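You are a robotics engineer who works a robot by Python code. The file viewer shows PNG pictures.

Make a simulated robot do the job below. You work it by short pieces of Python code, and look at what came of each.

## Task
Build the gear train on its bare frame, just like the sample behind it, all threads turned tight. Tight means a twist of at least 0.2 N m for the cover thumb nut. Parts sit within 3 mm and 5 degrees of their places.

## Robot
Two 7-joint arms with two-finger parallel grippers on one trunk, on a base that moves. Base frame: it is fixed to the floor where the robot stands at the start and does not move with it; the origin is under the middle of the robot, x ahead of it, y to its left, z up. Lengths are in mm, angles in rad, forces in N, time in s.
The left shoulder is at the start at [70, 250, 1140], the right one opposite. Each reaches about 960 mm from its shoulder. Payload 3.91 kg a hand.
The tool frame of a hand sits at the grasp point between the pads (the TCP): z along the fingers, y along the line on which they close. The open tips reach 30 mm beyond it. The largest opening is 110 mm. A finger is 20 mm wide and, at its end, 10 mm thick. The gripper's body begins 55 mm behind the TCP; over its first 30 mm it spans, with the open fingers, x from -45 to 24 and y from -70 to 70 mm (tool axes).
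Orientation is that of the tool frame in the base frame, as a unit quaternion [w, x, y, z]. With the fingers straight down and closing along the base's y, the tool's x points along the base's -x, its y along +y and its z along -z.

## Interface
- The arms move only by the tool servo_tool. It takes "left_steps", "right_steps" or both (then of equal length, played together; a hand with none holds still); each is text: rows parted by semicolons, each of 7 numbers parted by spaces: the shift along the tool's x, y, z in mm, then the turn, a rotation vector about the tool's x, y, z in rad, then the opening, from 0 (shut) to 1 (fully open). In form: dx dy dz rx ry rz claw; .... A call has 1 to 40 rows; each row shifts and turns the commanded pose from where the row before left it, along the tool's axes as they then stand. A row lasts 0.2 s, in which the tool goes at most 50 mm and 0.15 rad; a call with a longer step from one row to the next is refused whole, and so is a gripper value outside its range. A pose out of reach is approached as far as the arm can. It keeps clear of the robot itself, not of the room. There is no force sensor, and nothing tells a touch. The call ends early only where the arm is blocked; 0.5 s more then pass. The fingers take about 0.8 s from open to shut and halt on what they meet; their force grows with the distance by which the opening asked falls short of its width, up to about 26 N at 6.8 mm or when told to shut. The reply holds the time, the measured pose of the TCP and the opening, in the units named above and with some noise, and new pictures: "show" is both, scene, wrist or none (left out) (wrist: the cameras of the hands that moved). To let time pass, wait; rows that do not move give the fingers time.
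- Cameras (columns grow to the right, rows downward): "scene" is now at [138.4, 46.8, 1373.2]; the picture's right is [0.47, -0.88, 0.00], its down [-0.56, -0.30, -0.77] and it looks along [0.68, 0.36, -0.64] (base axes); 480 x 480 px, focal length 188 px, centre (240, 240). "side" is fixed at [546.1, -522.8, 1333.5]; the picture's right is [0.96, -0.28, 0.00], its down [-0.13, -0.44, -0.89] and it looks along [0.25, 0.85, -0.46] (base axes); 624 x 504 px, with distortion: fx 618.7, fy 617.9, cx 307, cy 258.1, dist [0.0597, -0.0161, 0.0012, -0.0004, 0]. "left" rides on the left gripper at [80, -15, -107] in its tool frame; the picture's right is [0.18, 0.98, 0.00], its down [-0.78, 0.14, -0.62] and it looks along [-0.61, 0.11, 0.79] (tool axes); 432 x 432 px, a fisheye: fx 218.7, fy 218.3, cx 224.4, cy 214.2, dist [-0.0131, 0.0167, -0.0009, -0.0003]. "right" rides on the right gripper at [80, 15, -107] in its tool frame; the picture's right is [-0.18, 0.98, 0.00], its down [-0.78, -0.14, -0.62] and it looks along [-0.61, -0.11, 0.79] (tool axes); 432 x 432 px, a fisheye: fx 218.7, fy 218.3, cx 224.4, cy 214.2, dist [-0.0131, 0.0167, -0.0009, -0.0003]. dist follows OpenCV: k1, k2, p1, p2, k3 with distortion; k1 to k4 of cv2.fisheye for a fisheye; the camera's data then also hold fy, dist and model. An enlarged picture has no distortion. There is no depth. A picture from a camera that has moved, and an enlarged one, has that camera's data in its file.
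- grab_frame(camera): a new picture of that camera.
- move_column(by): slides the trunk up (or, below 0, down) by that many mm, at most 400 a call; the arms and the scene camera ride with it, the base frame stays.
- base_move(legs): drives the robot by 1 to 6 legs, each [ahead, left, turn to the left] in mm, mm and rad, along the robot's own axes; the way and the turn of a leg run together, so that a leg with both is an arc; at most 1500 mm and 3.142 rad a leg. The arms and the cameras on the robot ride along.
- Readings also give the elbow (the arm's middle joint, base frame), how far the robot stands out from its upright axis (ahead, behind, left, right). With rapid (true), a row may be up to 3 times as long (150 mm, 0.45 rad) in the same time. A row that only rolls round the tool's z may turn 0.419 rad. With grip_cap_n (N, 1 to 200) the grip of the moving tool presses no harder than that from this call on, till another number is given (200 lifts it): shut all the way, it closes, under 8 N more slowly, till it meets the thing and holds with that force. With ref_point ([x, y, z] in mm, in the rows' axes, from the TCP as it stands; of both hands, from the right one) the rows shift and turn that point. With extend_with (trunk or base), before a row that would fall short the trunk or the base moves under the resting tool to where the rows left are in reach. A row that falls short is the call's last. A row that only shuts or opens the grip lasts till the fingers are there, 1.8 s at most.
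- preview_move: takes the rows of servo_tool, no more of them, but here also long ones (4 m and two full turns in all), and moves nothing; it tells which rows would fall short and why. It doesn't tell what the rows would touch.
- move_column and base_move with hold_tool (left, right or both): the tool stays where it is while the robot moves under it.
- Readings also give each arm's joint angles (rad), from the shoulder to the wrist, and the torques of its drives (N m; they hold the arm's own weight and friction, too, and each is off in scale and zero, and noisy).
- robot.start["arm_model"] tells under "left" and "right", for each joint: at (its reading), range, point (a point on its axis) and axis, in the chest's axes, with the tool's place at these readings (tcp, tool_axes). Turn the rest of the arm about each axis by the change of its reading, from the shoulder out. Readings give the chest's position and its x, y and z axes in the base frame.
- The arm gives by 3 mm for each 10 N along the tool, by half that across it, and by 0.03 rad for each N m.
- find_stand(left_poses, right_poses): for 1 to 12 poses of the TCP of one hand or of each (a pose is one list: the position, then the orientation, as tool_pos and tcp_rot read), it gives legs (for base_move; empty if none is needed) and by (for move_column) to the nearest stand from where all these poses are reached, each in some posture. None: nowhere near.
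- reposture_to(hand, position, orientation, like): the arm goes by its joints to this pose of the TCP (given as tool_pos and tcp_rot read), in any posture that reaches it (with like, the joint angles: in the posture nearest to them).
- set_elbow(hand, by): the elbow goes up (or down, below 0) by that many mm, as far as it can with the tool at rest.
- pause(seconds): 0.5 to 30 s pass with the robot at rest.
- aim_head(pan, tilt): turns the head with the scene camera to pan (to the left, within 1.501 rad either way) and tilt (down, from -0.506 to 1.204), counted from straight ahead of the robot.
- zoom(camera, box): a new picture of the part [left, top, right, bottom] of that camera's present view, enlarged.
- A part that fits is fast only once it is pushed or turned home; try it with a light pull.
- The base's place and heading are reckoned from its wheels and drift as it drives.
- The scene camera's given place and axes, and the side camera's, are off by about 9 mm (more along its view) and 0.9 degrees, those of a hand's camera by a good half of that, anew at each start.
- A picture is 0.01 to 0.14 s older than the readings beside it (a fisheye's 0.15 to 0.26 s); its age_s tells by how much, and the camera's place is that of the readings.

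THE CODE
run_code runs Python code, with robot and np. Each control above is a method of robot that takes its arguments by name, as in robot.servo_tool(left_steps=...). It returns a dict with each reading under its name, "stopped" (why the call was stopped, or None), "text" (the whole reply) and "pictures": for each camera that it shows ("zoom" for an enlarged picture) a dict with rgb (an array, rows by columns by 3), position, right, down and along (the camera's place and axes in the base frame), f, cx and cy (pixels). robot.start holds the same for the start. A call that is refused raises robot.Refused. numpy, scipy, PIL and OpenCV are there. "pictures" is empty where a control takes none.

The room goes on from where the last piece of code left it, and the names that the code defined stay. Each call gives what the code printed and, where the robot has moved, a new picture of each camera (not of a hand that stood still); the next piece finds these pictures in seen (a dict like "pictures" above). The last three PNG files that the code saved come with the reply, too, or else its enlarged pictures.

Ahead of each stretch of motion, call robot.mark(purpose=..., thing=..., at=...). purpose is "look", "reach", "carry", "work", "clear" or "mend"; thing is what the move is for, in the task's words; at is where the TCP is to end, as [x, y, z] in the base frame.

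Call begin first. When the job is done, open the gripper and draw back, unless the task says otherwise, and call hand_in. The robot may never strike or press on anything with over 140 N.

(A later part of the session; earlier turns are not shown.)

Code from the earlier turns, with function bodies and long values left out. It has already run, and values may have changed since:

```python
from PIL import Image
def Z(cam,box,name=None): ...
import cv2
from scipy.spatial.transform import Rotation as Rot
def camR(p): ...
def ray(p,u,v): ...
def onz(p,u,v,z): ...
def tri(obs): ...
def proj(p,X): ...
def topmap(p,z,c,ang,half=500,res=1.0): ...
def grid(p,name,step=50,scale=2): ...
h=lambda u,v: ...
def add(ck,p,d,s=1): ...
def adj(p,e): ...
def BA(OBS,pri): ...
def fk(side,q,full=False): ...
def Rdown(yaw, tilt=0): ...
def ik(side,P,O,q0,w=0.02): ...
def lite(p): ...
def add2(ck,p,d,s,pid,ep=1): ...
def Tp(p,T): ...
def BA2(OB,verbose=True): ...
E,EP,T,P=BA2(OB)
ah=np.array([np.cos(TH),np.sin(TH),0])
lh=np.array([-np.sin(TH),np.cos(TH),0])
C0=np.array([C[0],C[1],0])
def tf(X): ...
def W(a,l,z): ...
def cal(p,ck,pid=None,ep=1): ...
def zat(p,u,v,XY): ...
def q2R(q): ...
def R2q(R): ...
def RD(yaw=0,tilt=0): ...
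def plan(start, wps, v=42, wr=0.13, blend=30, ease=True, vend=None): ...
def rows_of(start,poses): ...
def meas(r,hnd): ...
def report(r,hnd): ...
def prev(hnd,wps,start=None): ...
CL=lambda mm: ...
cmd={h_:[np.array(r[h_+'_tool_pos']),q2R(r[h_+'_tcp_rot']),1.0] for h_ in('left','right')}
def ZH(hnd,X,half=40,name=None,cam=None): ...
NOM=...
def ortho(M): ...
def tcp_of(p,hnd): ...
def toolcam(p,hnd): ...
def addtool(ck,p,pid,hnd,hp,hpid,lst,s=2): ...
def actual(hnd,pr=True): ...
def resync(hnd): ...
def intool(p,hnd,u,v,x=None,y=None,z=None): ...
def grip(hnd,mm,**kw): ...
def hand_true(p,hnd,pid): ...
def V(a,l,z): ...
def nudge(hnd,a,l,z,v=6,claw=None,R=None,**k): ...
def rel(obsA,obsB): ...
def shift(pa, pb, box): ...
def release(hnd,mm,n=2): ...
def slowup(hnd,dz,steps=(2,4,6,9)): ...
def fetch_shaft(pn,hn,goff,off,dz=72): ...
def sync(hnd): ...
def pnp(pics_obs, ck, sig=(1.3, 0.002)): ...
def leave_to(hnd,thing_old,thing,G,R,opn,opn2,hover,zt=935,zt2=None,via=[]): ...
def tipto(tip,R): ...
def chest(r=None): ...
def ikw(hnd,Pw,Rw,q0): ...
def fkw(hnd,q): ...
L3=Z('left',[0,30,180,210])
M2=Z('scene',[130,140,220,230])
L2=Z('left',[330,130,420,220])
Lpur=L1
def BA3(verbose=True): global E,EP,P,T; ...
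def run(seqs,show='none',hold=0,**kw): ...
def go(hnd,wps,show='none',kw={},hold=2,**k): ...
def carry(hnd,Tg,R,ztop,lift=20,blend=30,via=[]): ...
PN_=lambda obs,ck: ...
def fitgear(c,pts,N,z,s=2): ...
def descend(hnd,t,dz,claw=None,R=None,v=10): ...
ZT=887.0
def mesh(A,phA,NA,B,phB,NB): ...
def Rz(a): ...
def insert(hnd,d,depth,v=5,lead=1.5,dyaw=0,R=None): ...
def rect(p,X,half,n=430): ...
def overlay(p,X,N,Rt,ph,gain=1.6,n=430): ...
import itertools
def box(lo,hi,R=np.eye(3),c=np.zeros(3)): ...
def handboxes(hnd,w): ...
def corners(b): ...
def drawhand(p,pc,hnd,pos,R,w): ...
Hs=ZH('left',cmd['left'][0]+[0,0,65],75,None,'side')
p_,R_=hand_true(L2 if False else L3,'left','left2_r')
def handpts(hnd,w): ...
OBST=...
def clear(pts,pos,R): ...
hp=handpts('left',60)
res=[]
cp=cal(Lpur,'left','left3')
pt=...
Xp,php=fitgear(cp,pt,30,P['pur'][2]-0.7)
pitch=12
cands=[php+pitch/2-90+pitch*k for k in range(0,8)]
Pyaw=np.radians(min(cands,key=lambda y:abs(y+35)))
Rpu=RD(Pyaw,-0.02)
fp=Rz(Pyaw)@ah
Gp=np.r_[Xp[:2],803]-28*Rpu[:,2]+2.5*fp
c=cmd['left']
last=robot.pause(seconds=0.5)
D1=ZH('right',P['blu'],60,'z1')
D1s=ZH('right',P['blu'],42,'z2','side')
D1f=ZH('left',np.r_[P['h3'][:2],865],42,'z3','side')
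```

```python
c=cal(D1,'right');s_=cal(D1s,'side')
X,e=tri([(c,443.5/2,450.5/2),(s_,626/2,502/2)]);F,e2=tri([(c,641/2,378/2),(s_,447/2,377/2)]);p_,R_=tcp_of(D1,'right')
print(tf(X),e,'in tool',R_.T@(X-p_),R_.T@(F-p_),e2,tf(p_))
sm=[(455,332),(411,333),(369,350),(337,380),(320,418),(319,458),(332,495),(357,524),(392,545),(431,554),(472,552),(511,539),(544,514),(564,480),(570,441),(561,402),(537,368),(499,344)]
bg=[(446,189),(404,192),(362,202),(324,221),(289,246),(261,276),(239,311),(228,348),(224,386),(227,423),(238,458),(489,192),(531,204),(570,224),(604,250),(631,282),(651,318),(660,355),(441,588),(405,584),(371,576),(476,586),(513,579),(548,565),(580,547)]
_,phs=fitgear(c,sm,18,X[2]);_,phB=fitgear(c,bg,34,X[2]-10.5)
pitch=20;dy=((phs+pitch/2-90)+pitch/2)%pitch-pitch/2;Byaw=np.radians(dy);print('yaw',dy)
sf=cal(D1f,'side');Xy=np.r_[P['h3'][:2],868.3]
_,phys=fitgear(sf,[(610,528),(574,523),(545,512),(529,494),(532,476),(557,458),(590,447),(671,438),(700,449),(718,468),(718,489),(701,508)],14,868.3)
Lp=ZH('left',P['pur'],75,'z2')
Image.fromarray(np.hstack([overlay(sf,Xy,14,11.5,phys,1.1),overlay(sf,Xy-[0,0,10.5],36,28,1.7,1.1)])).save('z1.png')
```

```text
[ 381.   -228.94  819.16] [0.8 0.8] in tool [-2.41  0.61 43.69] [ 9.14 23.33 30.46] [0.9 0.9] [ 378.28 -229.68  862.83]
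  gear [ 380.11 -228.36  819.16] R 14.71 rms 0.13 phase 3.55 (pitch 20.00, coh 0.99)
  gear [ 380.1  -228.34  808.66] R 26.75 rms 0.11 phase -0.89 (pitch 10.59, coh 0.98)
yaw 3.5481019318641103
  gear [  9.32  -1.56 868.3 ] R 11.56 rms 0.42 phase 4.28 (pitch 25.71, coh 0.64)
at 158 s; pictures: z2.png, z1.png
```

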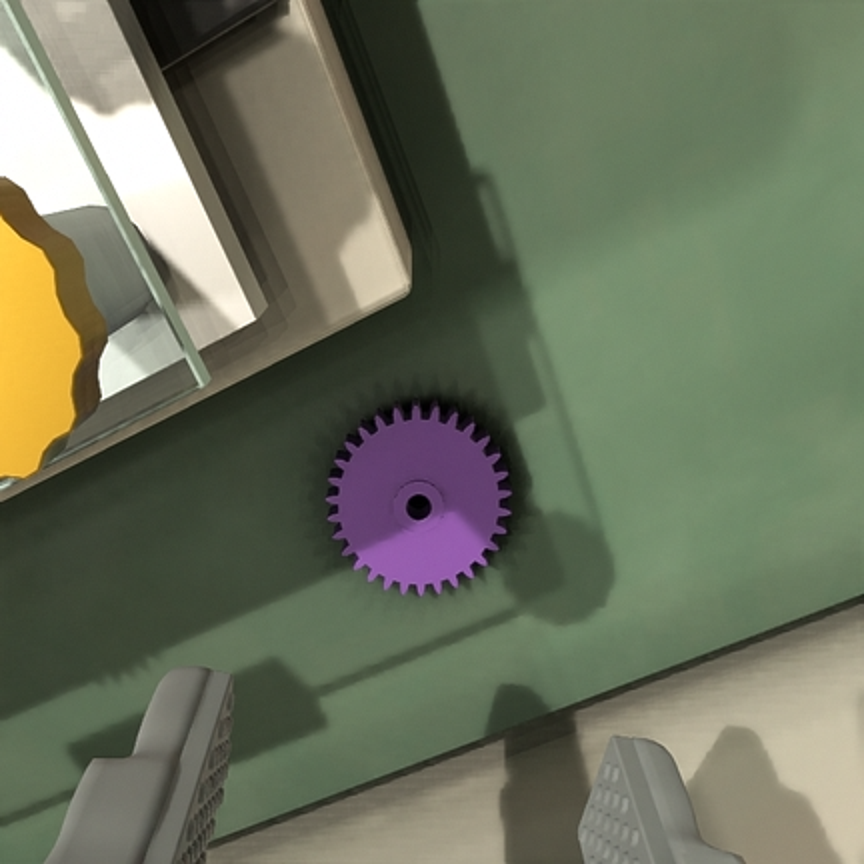

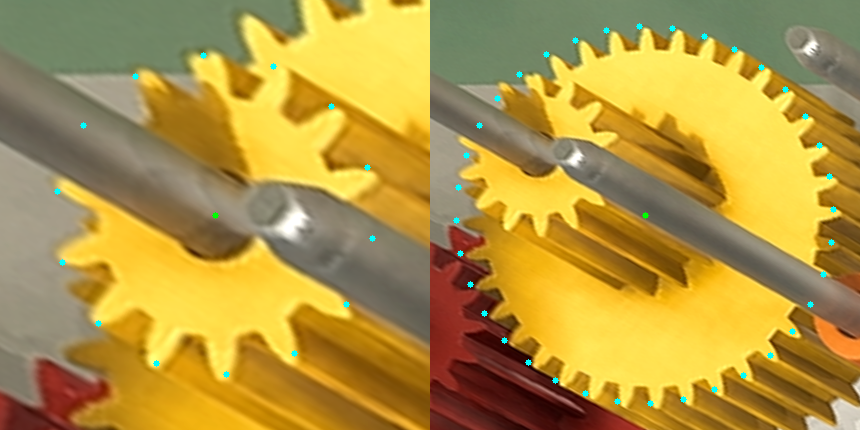

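```python
t=intool(D1,'right',443.5/2,450.5/2,z=42.8);print(t)
robot.mark(purpose='reach',thing='blue gear',at=list(np.r_[P['blu'][:2],841]))
descend('right',t,21.0,40,RD(Byaw))
grip('right',0)
cp=cal(Lp,'left');p_,R_=tcp_of(Lp,'left')
Xq=onz(cp,419/2,507/2,806.3);print('purple',tf(Xq),'cover corner',tf(onz(cp,205/2,386/2,952.5)),'box',tf(onz(cp,411/2,292/2,868)),'edge',tf(onz(cp,700/2,660/2,799)),'hand',tf(p_),tf(cmd['left'][0]))
Gp=np.r_[Xq[:2],803]-28*Rpu[:,2]+2.0*fp+(cmd['left'][0]-p_)*[1,1,0]
robot.mark(purpose='reach',thing='purple gear',at=list(Gp))
prev('left',[(Gp+[0,0,70],Rpu,CL(60)),(Gp,Rpu,CL(60))])
r=go('left',[(Gp+[0,0,110],Rpu,CL(60)),(Gp+[0,0,72],Rpu,CL(60))],v=16,blend=8)
sync('left')
Lp2=ZH('left',P['pur'],75,'z1')
Lp2s=ZH('left',Gp+[0,0,130],35,'z2','scene')
```

```text
[-1.24  1.22 42.8 ]
right t 159.5 stop None meas [ 379.75 -227.79  842.1 ] cmd [ 380.05 -228.68  841.06] rot err mrad [ 0.63  3.95 -0.4 ] w 40.2
   q [ 1.37  0.4  -1.58  0.92  1.48 -1.39  0.46] tau [38.98  0.05  8.31  1.48 -0.36  0.06 -0.08] elbow [  49.13 -392.06 1104.4 ]
right t 160.1 stop None meas [ 380.18 -228.07  842.1 ] cmd [ 380.05 -228.68  841.06] rot err mrad [-3.01  6.55  3.51] w 28.1
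   q [ 1.37  0.39 -1.58  0.91  1.48 -1.39  0.46] tau [38.68 -0.01  7.27  2.76 -0.28 -0.05 -0.1 ] elbow [  50.7  -390.53 1105.4 ]
purple [396.6  120.24 806.3 ] cover corner [336.4  121.57 952.5 ] box [345.88 140.46 868.  ] edge [471.24 176.83 799.  ] hand [400.62 117.09 955.86] [400.2  118.41 956.08]
every row is in reach
left t 161.6 stop None meas [398.25 120.23 902.1 ] cmd [398.3  120.14 902.99] rot err mrad [-2.68  3.8  -1.67] w 59.4
   q [ 1.43  0.2  -1.5   0.78  1.44 -1.52 -0.01] tau [30.6  -1.    2.6   3.16 -0.02 -0.07  0.15] elbow [  77.6   303.38 1125.3 ]
  sync [ 0.65 -0.78 -0.77] [-2.1   2.75 -2.11] diff [-1.42  1.73 -0.25]
at 162 s; pictures: scene, right, left, side, z1.png, z2.png
```

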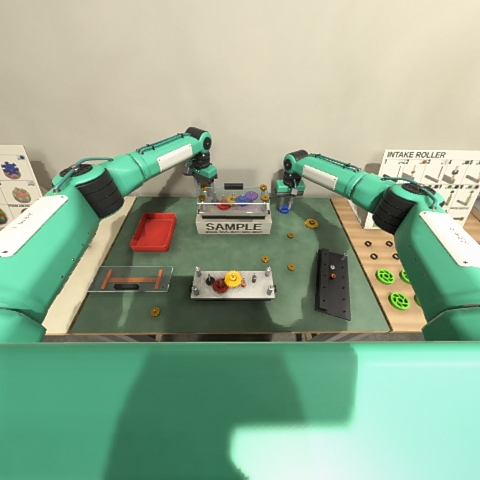

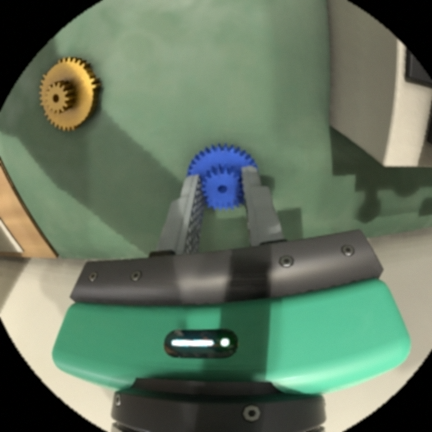

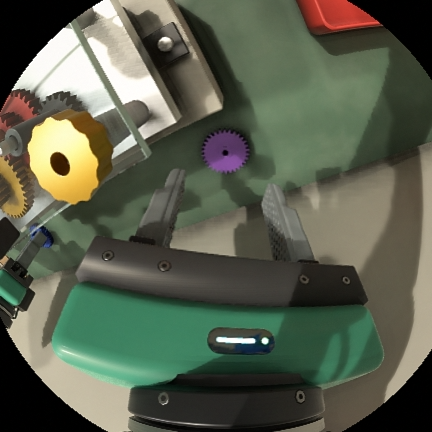

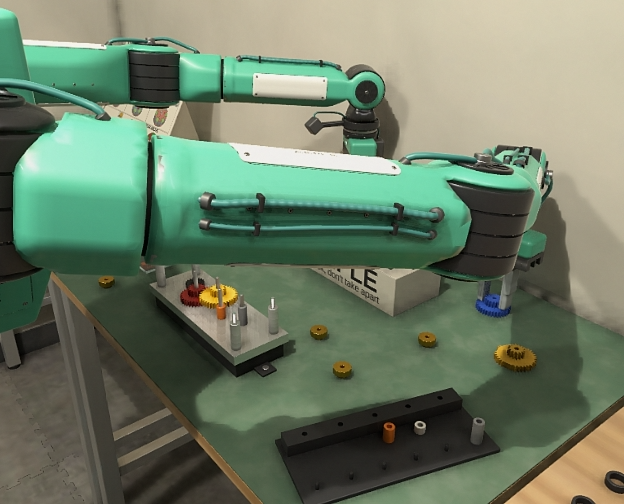

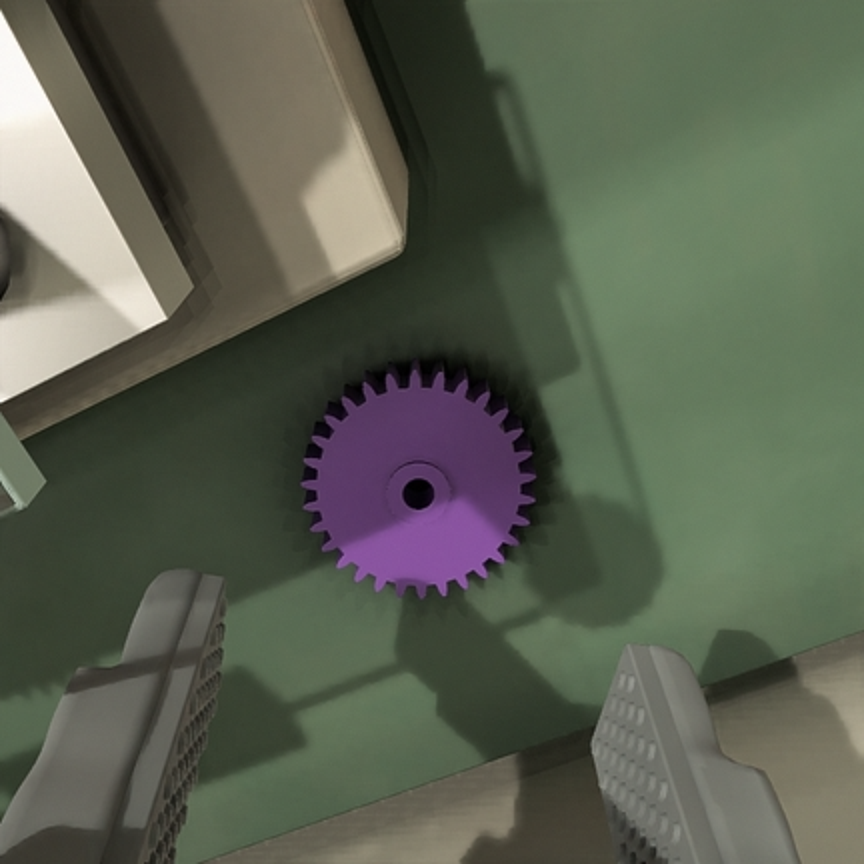

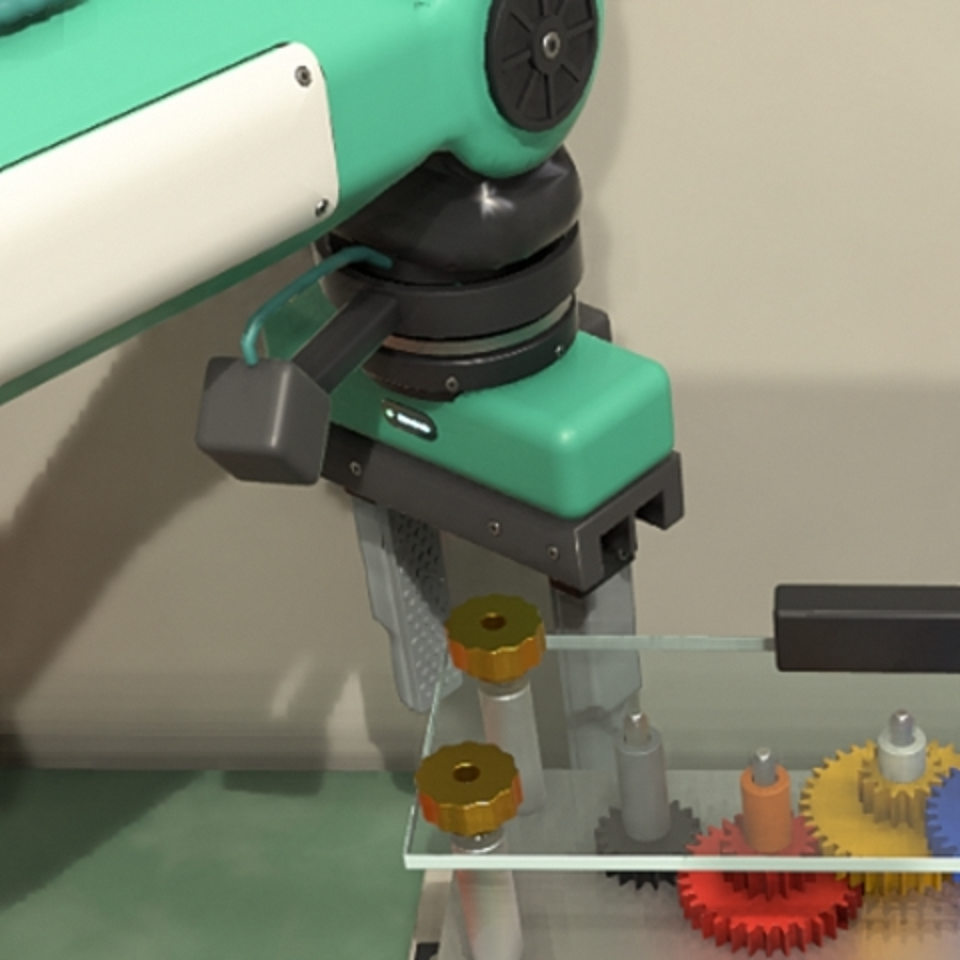

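```python
cp=cal(Lp2,'left');p_,R_=tcp_of(Lp2,'left')
Xq=onz(cp,419/2,493/2,806.5);cc_=tf(onz(cp,23/2,510/2,952.5));print('purple',tf(Xq),'cover corner',cc_,'plate',tf(onz(cp,167/2,321/2,908.5)),'hand',tf(p_))
fitgear(cp,[(416,371),(391,374),(367,383),(345,397),(326,415),(313,436),(304,460),(302,485),(304,509),(311,531),(323,551),(338,568),(357,583),(378,592),(400,597),(422,599),(445,597),(466,590),(486,579),(504,564),(519,545),(529,524),(535,501),(536,477),(532,453),(523,429),(508,409),(489,392),(466,379),(441,372)],30,805.8)
Gt=np.r_[Xq[:2],803]-28*Rpu[:,2]+3.0*fp
OBST['top']=([246,-126,860],[cc_[0],cc_[1],954])
print(clear(hp,Gt,Rpu),tf(Gt))
```

```text
purple [397.25 119.99 806.5 ] cover corner [337.14 120.6  952.5 ] plate [336.89 120.69 908.5 ] hand [399.67 118.5  902.35]
  gear [397.45 119.93 805.8 ] R 23.84 rms 0.09 phase 2.14 (pitch 12.00, coh 0.97)
{'box': 17.8, 'top': 6.3, 'nut': 7.0, 'handle': 45.5, 'wall': 8.2, 'tray': 108.4} [400.21 118.01 830.99]
at 162 s; pictures: none, as the robot has not moved
```

```python
Gc=Gt+(cmd['left'][0]-p_)*[1,1,0];Gc[2]=831
r=go('left',[(Gc+[0,0,55],Rpu,CL(60)),(Gc,Rpu,CL(60))],v=11,blend=6)
Lp3=ZH('left',P['pur'],75,'z1')
Lp3s=ZH('left',Gp+[0,0,110],35,'z2','scene')
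```

```text
left t 163.9 stop None meas [398.42 120.38 830.2 ] cmd [399.5  118.88 831.  ] rot err mrad [ 6.07 -5.3  -3.78] w 59.2
   q [ 1.35  0.15 -1.54  0.68  1.42 -1.41 -0.05] tau [30.63 -2.21  1.77  3.12  0.06 -0.07  0.13] elbow [  74.89  286.71 1090.5 ]
at 164 s; pictures: scene, left, side, z1.png, z2.png
```

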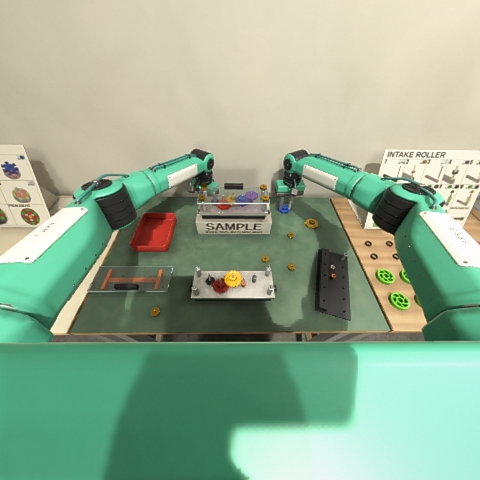

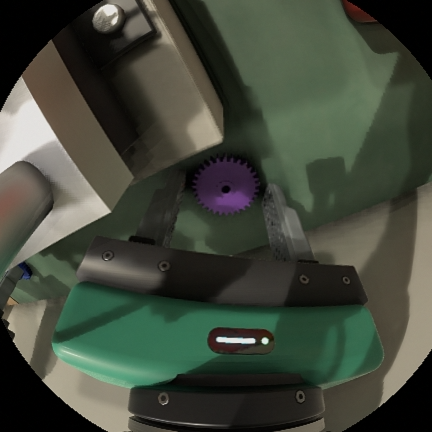

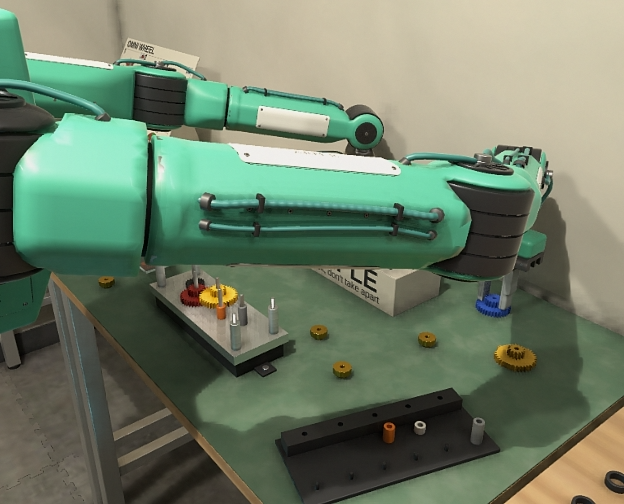

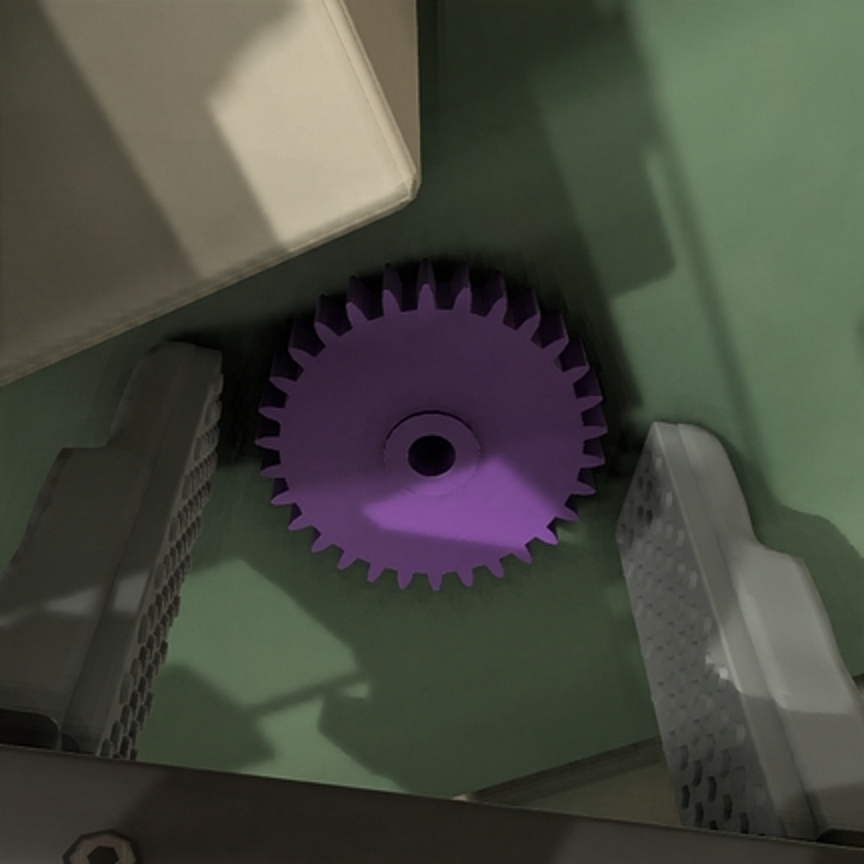

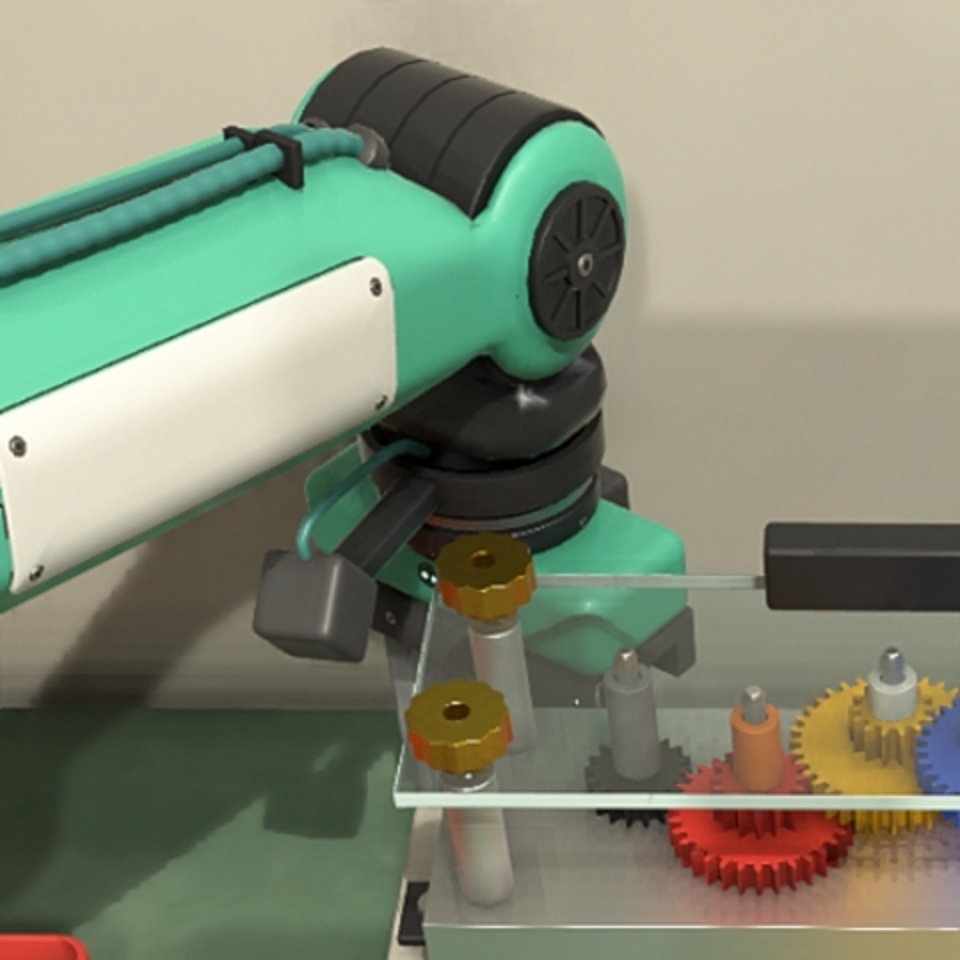

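```python
for z in(22,24,26):
    A=intool(Lp3,'left',256/2,441/2,z=z+1);B=intool(Lp3,'left',607/2,430/2,z=z+1);print(z,intool(Lp3,'left',431/2,456/2,z=z),np.linalg.norm(A-B))
grip('left',0)
if 44<last['left_grip_width']<49:
    robot.mark(purpose='carry',thing='blue gear and purple gear',at=list(np.r_[P['h4'][:2],900]))
    last=robot.move_column(by=90);print(last['text'])
    for k in cmd: cmd[k][0]=cmd[k][0]+[0,0,90]
    sync('left');sync('right')
    Lp4=ZH('left',cmd['left'][0]-[0,0,24],55,'z1')
    Rp4=ZH('right',cmd['right'][0]-[0,0,24],55,'z2')
```

```text
22 [ 3.71 -0.34 22.  ] 46.95769940600818
24 [ 2.48 -0.11 24.  ] 47.685269059952674
26 [ 1.26  0.12 26.  ] 48.41283871389718
left t 165.1 stop None meas [398.83 120.33 830.4 ] cmd [399.5  118.88 831.  ] rot err mrad [ 7.08  0.94 -3.76] w 46.5
   q [ 1.35  0.15 -1.54  0.67  1.42 -1.42 -0.06] tau [30.51 -2.1   1.87  3.1   0.04 -0.03  0.15] elbow [  73.39  285.36 1091.1 ]
t: 167.0
left_tool_pos: [971.8, 540.0, 920.0]
left_tcp_rot: [-0.012, 0.108, 0.994, 0.004]
left_grip_width: 46.5
left_joint angles: [1.351, 0.15, -1.553, 0.668, 1.436, -1.412, -0.056]
left_joint torques: [29.52, -1.91, 1.79, 2.76, -0.07, -0.07, 0.09]
left_elbow: [607.0, 575.6, 1184.6]
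right_tool_pos: [1081.7, 208.5, 932.2]
right_tcp_rot: [-0.004, -0.219, 0.976, -0.001]
right_grip_width: 28.1
right_joint angles: [1.37, 0.396, -1.58, 0.913, 1.475, -1.391, 0.457]
right_joint torques: [37.67, 0.46, 8.45, 1.68, -0.36, 0.09, -0.09]
right_elbow: [832.3, -62.3, 1193.0]
trunk travel left (down, up): [-705.0, 235.0]
robot x, y, heading: [285.5, 133.5, 0.369]
stands out: [843.0, 290.0, 361.0, 457.0]
chest position: [291.9, 141.2, 1269.4]
chest axes: [[0.9323, 0.3615, -0.0056], [-0.3615, 0.9324, 0.0004], [0.0054, 0.0017, 1.0]]
head pan, tilt: [0.0, 0.901]
  sync [ 0.59  0.67 -0.5 ] [ 7.08  1.22 -3.83] diff [-0.97  1.16 -0.99]
  sync [0.36 0.64 0.7 ] [-1.75  7.24  2.6 ] diff [-0.62 -1.06  0.88]
at 167 s; pictures: scene, right, left, side, z1.png, z2.png
```

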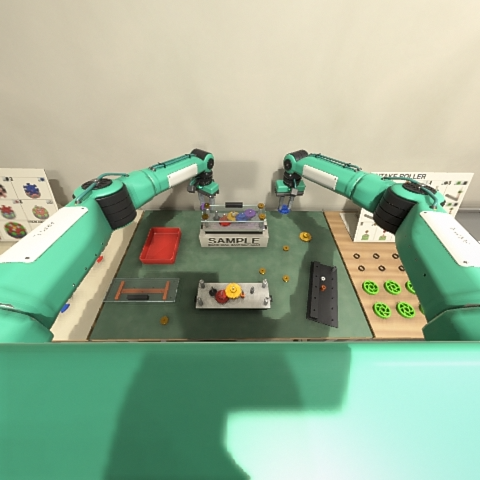

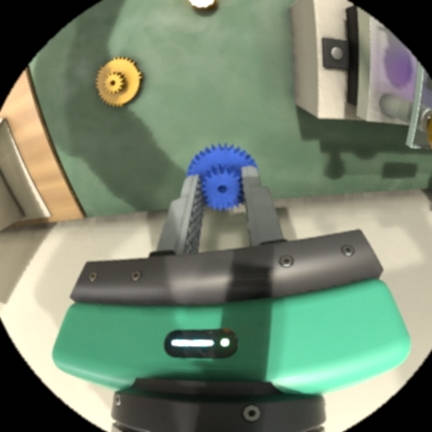

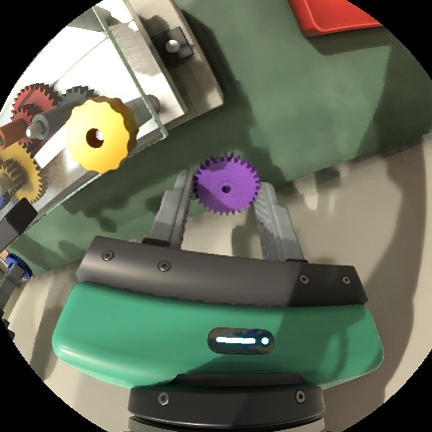

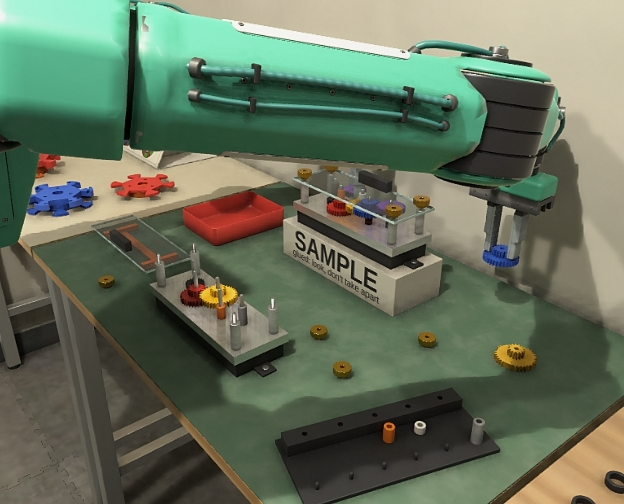

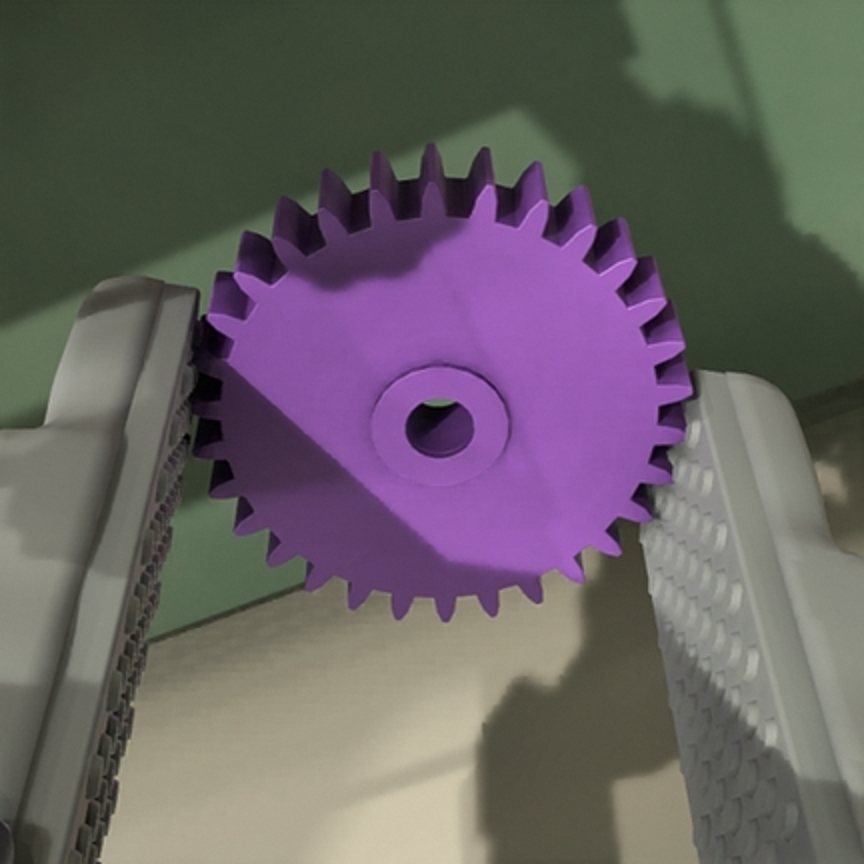

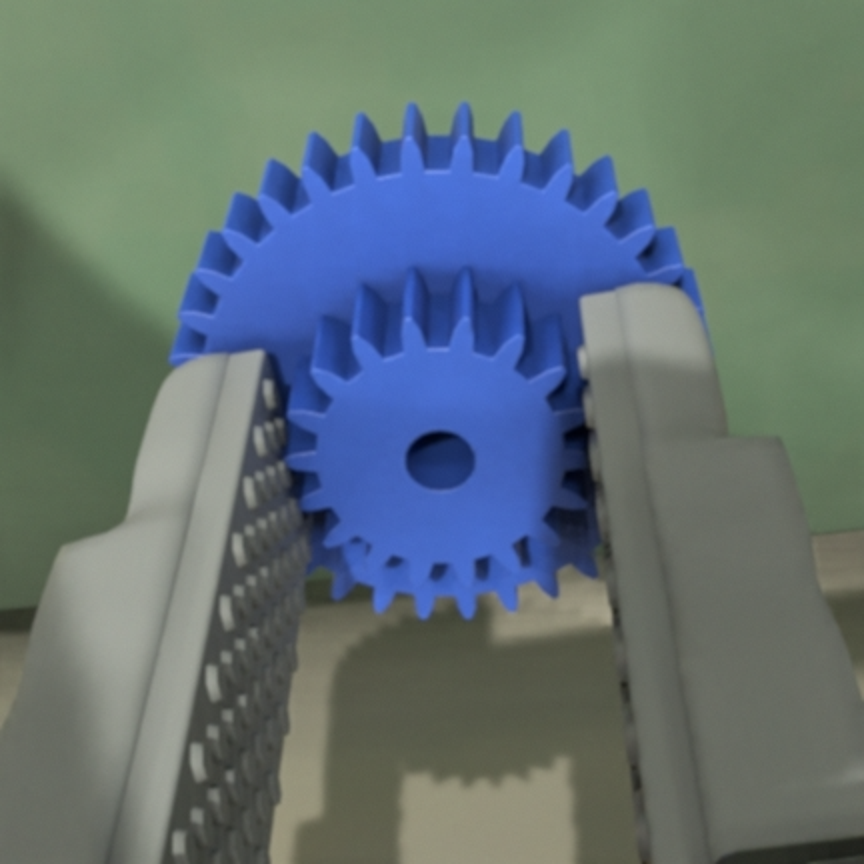

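```python
print({k:(np.round(tf(v),1).tolist()) for k,v in P.items()})
for h in cmd: print(h,np.round(tf(cmd[h][0]),1),cmd[h][2])
print(last['text'])
```

```text
{'blk': [420.2, 206.0, 807.2], 'blu': [381.0, -229.8, 819.8], 'bx1': [236.9, 142.2, 797.7], 'bx2': [238.1, -147.4, 798.2], 'bx3': [237.5, 142.8, 866.0], 'cBL': [48.2, 123.1, 835.6], 'cBR': [45.2, -126.9, 838.9], 'cFL': [-43.9, 123.8, 837.6], 'cFR': [-44.2, -126.3, 838.8], 'g1': [73.3, -387.7, 835.0], 'g2': [111.4, -400.3, 834.7], 'h1': [8.6, 69.5, 838.4], 'h2': [-7.4, 35.2, 838.5], 'h3': [9.2, -0.5, 838.6], 'h4': [-6.3, -33.5, 838.7], 'h5': [9.2, -66.4, 838.7], 'nA': [109.7, -115.8, 813.0], 'nB': [221.4, -228.9, 813.6], 'nC': [77.0, -205.3, 813.3], 'nL': [-75.1, 228.7, 812.0], 'o1': [-35.2, -328.3, 825.8], 'o2': [32.4, -335.3, 825.5], 'p1': [-50.3, -283.5, 867.9], 'p2': [-7.2, -296.8, 867.7], 'p3': [35.8, -310.1, 867.5], 'p4': [78.9, -320.4, 867.5], 'p5': [122.4, -335.6, 867.2], 'red': [383.8, 339.5, 816.8], 'sBL': [31.7, 107.3, 893.8], 'sBR': [31.5, -110.0, 894.0], 'sFL': [-30.4, 107.1, 893.9], 'sFR': [-30.9, -110.0, 894.4], 'snBL': [321.4, 107.8, 967.9], 'snFL': [259.9, 107.7, 968.1], 'w1': [71.8, -348.8, 815.1], 'w2': [43.4, -384.2, 815.2], 'yel': [140.2, -1.4, 818.6], 'bx5': [346.9, 142.0, 796.9], 'bx6': [346.4, 141.7, 865.9], 'old_g1': [74.7, -390.4, 836.0], 'old_g2': [112.8, -402.3, 835.9], 'old_o1': [-34.2, -329.1, 826.3], 'old_o2': [33.4, -336.0, 826.2], 'old_p1': [-49.3, -284.1, 868.1], 'old_p2': [-6.3, -297.4, 868.1], 'old_p3': [36.6, -310.7, 868.1], 'old_p4': [79.5, -324.0, 868.3], 'old_p5': [122.6, -337.3, 868.1], 'old_w1': [73.0, -349.1, 816.0], 'old_w2': [44.6, -385.0, 816.2], 'pur': [398.3, 121.4, 806.0], 't1': [8.9, 69.8, 886.8], 't2': [-7.6, 35.0, 887.2], 't3': [9.0, -0.5, 887.0], 't4': [-6.2,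 -33.0, 887.0], 't5': [9.5, -65.6, 887.0]}
left [400.1 119.5 920.5] 0.0
right [ 380.4 -228.   931.8] 0.0
t: 167.0
left_tool_pos: [971.8, 540.0, 920.0]
left_tcp_rot: [-0.012, 0.108, 0.994, 0.004]
left_grip_width: 46.5
left_joint angles: [1.351, 0.15, -1.553, 0.668, 1.436, -1.412, -0.056]
left_joint torques: [29.52, -1.91, 1.79, 2.76, -0.07, -0.07, 0.09]
left_elbow: [607.0, 575.6, 1184.6]
right_tool_pos: [1081.7, 208.5, 932.2]
right_tcp_rot: [-0.004, -0.219, 0.976, -0.001]
right_grip_width: 28.1
right_joint angles: [1.37, 0.396, -1.58, 0.913, 1.475, -1.391, 0.457]
right_joint torques: [37.67, 0.46, 8.45, 1.68, -0.36, 0.09, -0.09]
right_elbow: [832.3, -62.3, 1193.0]
trunk travel left (down, up): [-705.0, 235.0]
robot x, y, heading: [285.5, 133.5, 0.369]
stands out: [843.0, 290.0, 361.0, 457.0]
chest position: [291.9, 141.2, 1269.4]
chest axes: [[0.9323, 0.3615, -0.0056], [-0.3615, 0.9324, 0.0004], [0.0054, 0.0017, 1.0]]
head pan, tilt: [0.0, 0.901]
at 167 s; pictures: none, as the robot has not moved
```

```python
from PIL import Image
s=robot.grab_frame(camera='side')['pictures']['side'];Image.fromarray(s['rgb']).resize((1248,1008)).save('side.png')
s2=robot.grab_frame(camera='scene')['pictures']['scene'];Image.fromarray(s2['rgb']).resize((960,960)).save('scene.png')
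print(OBST)
```

```text
{'box': ([237, -146, 790], [346, 144, 869]), 'top': ([246, -126, 860], [np.float64(337.14005645817394), np.float64(120.60039460442665), 954]), 'nut': ([247, 94, 950], [335, 122, 969]), 'handle': ([318, -37, 950], [335, 36, 976]), 'wall': ([481, -900, 700], [600, 900, 1600]), 'tray': ([150, 250, 790], [345, 400, 842])}
at 167 s; pictures: side.png, scene.png
```

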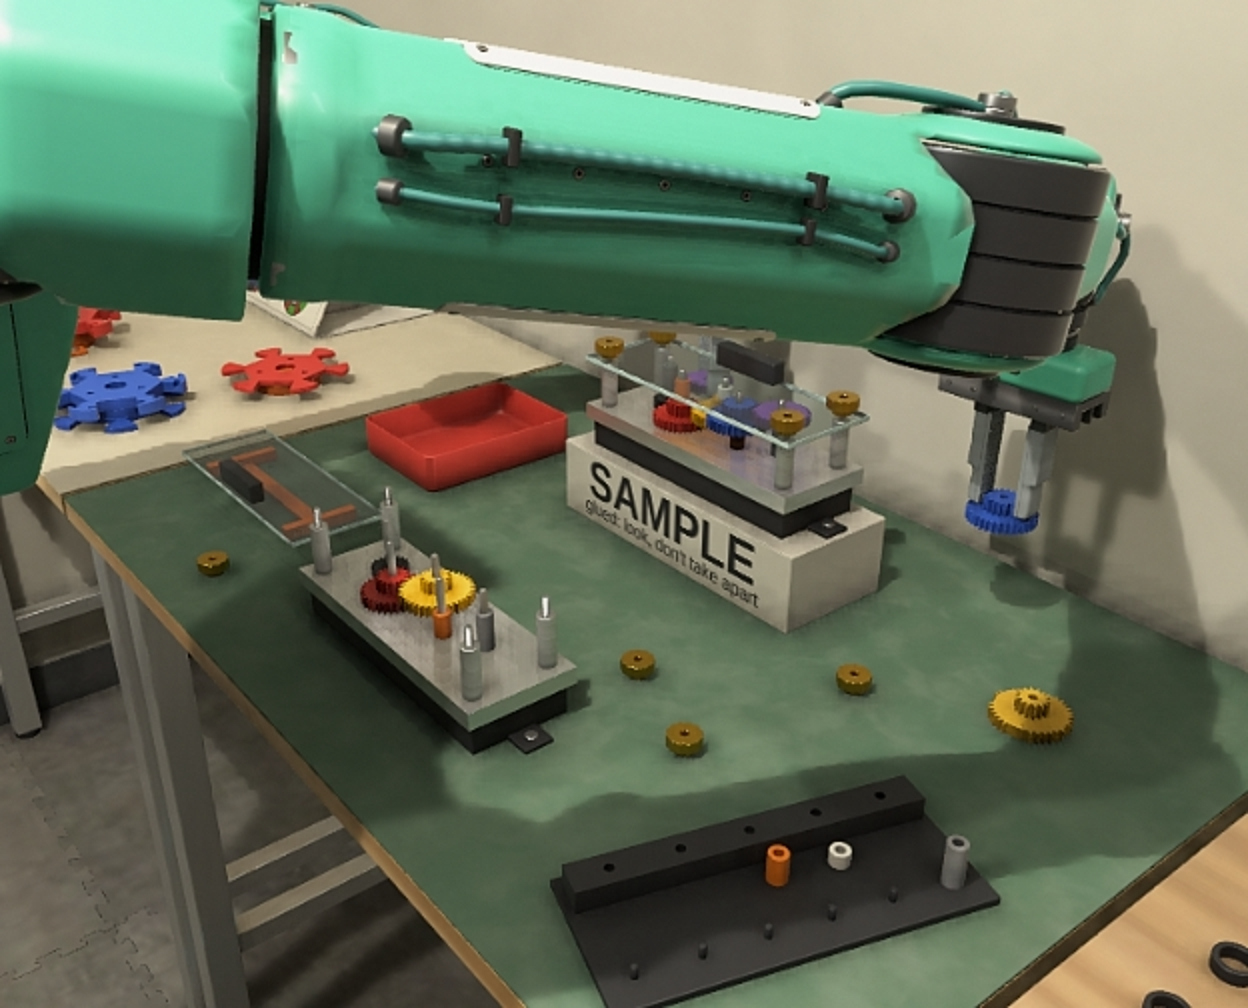

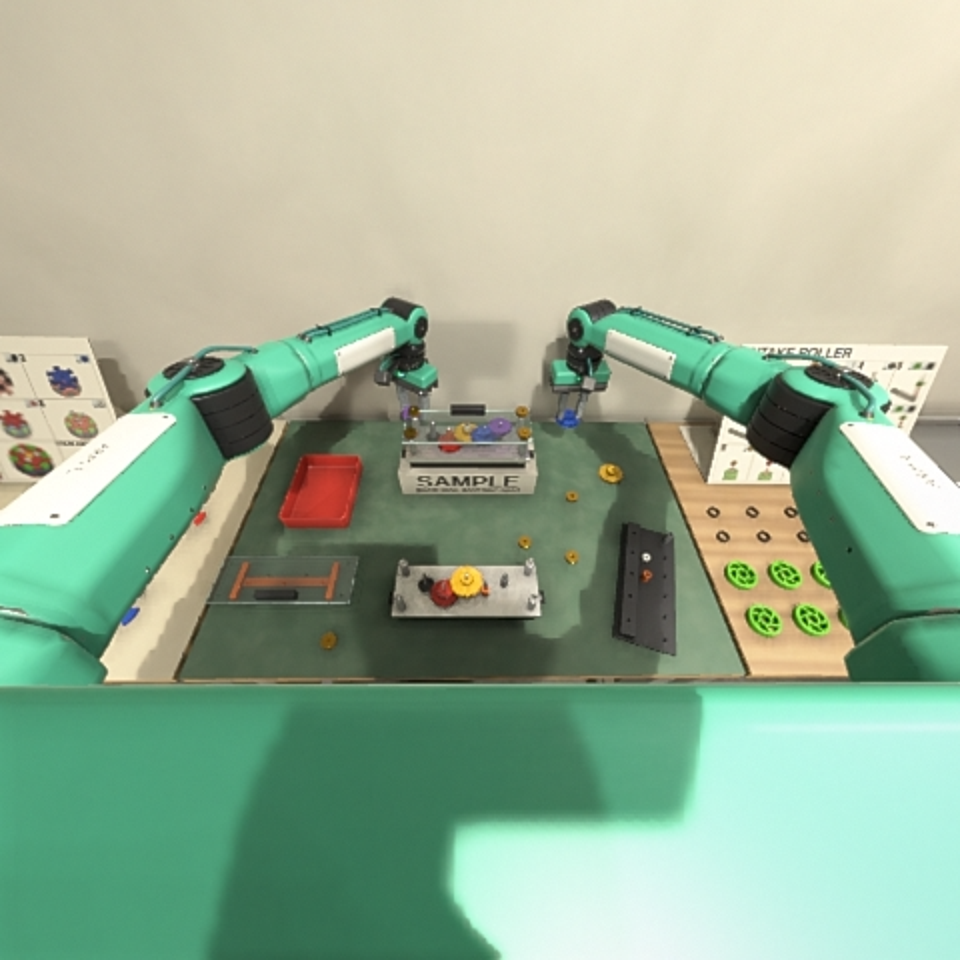

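```python
print(tf(s['position']), Byaw, phB)
yaw4=0.6
dy=mesh(P['t3'],2.0,14,P['t4'],-0.89+np.degrees(yaw4-Byaw),34)
yaw4+=dy;R4=Rz(yaw4-Byaw)@cmd['right'][1]
print(yaw4, Rot.from_matrix(cmd['right'][1]@RD(Byaw,0).T).as_rotvec())
pz=Z('right',[140,120,300,280],'b0')
Tg=np.r_[P['t4'][:2],ZT+50]
wps=[(W(215,-226,952),Rz(0.3*(yaw4-Byaw))@cmd['right'][1],0),(np.r_[Tg[:2],956]+V(12,-12,0),R4,0),(Tg,R4,0)]
prev('right',wps)
```

```text
[-386.64 -712.09 1333.5 ] 0.06192606090740023 -0.8884997802245034
  mesh error 0.25 pitch; turn B by 2.69 deg; dist 35.92
0.6469483757956436 [-0.    0.01  0.  ]
every row is in reach
at 167 s; pictures: scene, side, b0.png
```

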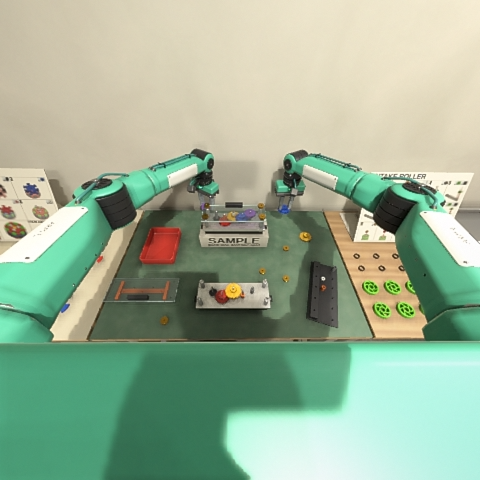

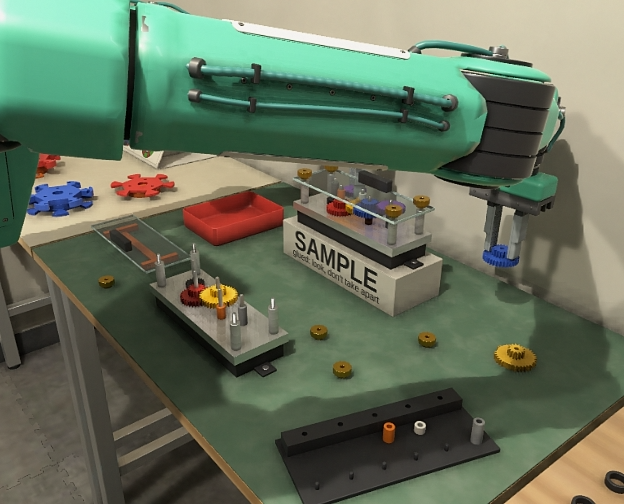

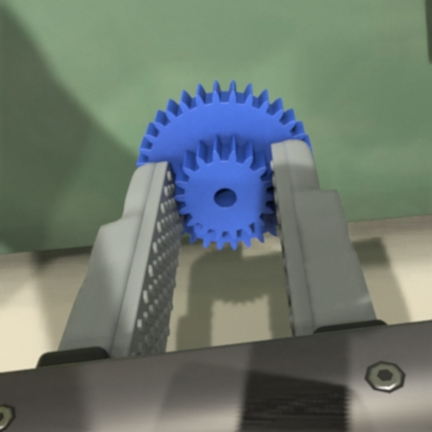

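```python
bt=intool(pz,'right',225.7,197.3,z=21.6);print(bt)
R4=RD(yaw4,0)
off=R4@np.r_[bt[:2],0]
Tg=np.r_[P['t4'][:2]-off[:2],ZT+51]
wps=[(W(215,-226,952),Rz(0.3*(yaw4-Byaw))@cmd['right'][1],0),(np.r_[Tg[:2],958]+V(10,-10,0),R4,0),(Tg,R4,0)]
robot.mark(purpose='carry',thing='blue gear',at=list(np.r_[Tg[:2],900]))
r=go('right',wps,blend=45)
sync('right')
ph=ZH('right',P['t4']+[0,0,5],85,'h');ps=ZH('right',P['t4']+[0,0,8],42,'s',cam='side')
for k in ['t1','t2','t3','t4','t5','sFL','sBL','sFR','sBR']: print(k,np.round(2*proj(cal(ph,'right'),P[k])),np.round(2*proj(cal(ps,'side'),P[k])))
```

```text
[ 0.27  0.33 21.6 ]
right t 170.2 stop None meas [ -5.1  -29.19 935.6 ] cmd [ -5.82 -33.14 938.  ] rot err mrad [-1.71 -2.25  0.93] w 28.1
   q [ 1.29  0.41 -1.72  2.14  1.21 -1.5   1.11] tau [26.53  0.01  9.14  4.93 -0.31 -0.12  0.01] elbow [  39.02 -393.44 1162.8 ]
  sync [ 1.1   4.02 -1.8 ] [-0.96 -3.92  1.49] diff [-0.77 -0.13 -1.2 ]
t1 [823. 717.] [310. 214.]
t2 [744. 605.] [331. 349.]
t3 [551. 599.] [594. 418.]
t4 [439. 471.] [627. 561.]
t5 [242. 467.] [888. 629.]
sFL [1105.  674.] [-104.  147.]
sBL [890. 851.] [317.  18.]
sFR [ 18. 119.] [799. 850.]
sBR [-44. 483.] [1261.  670.]
at 170 s; pictures: scene, right, side, h.png, s.png
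```

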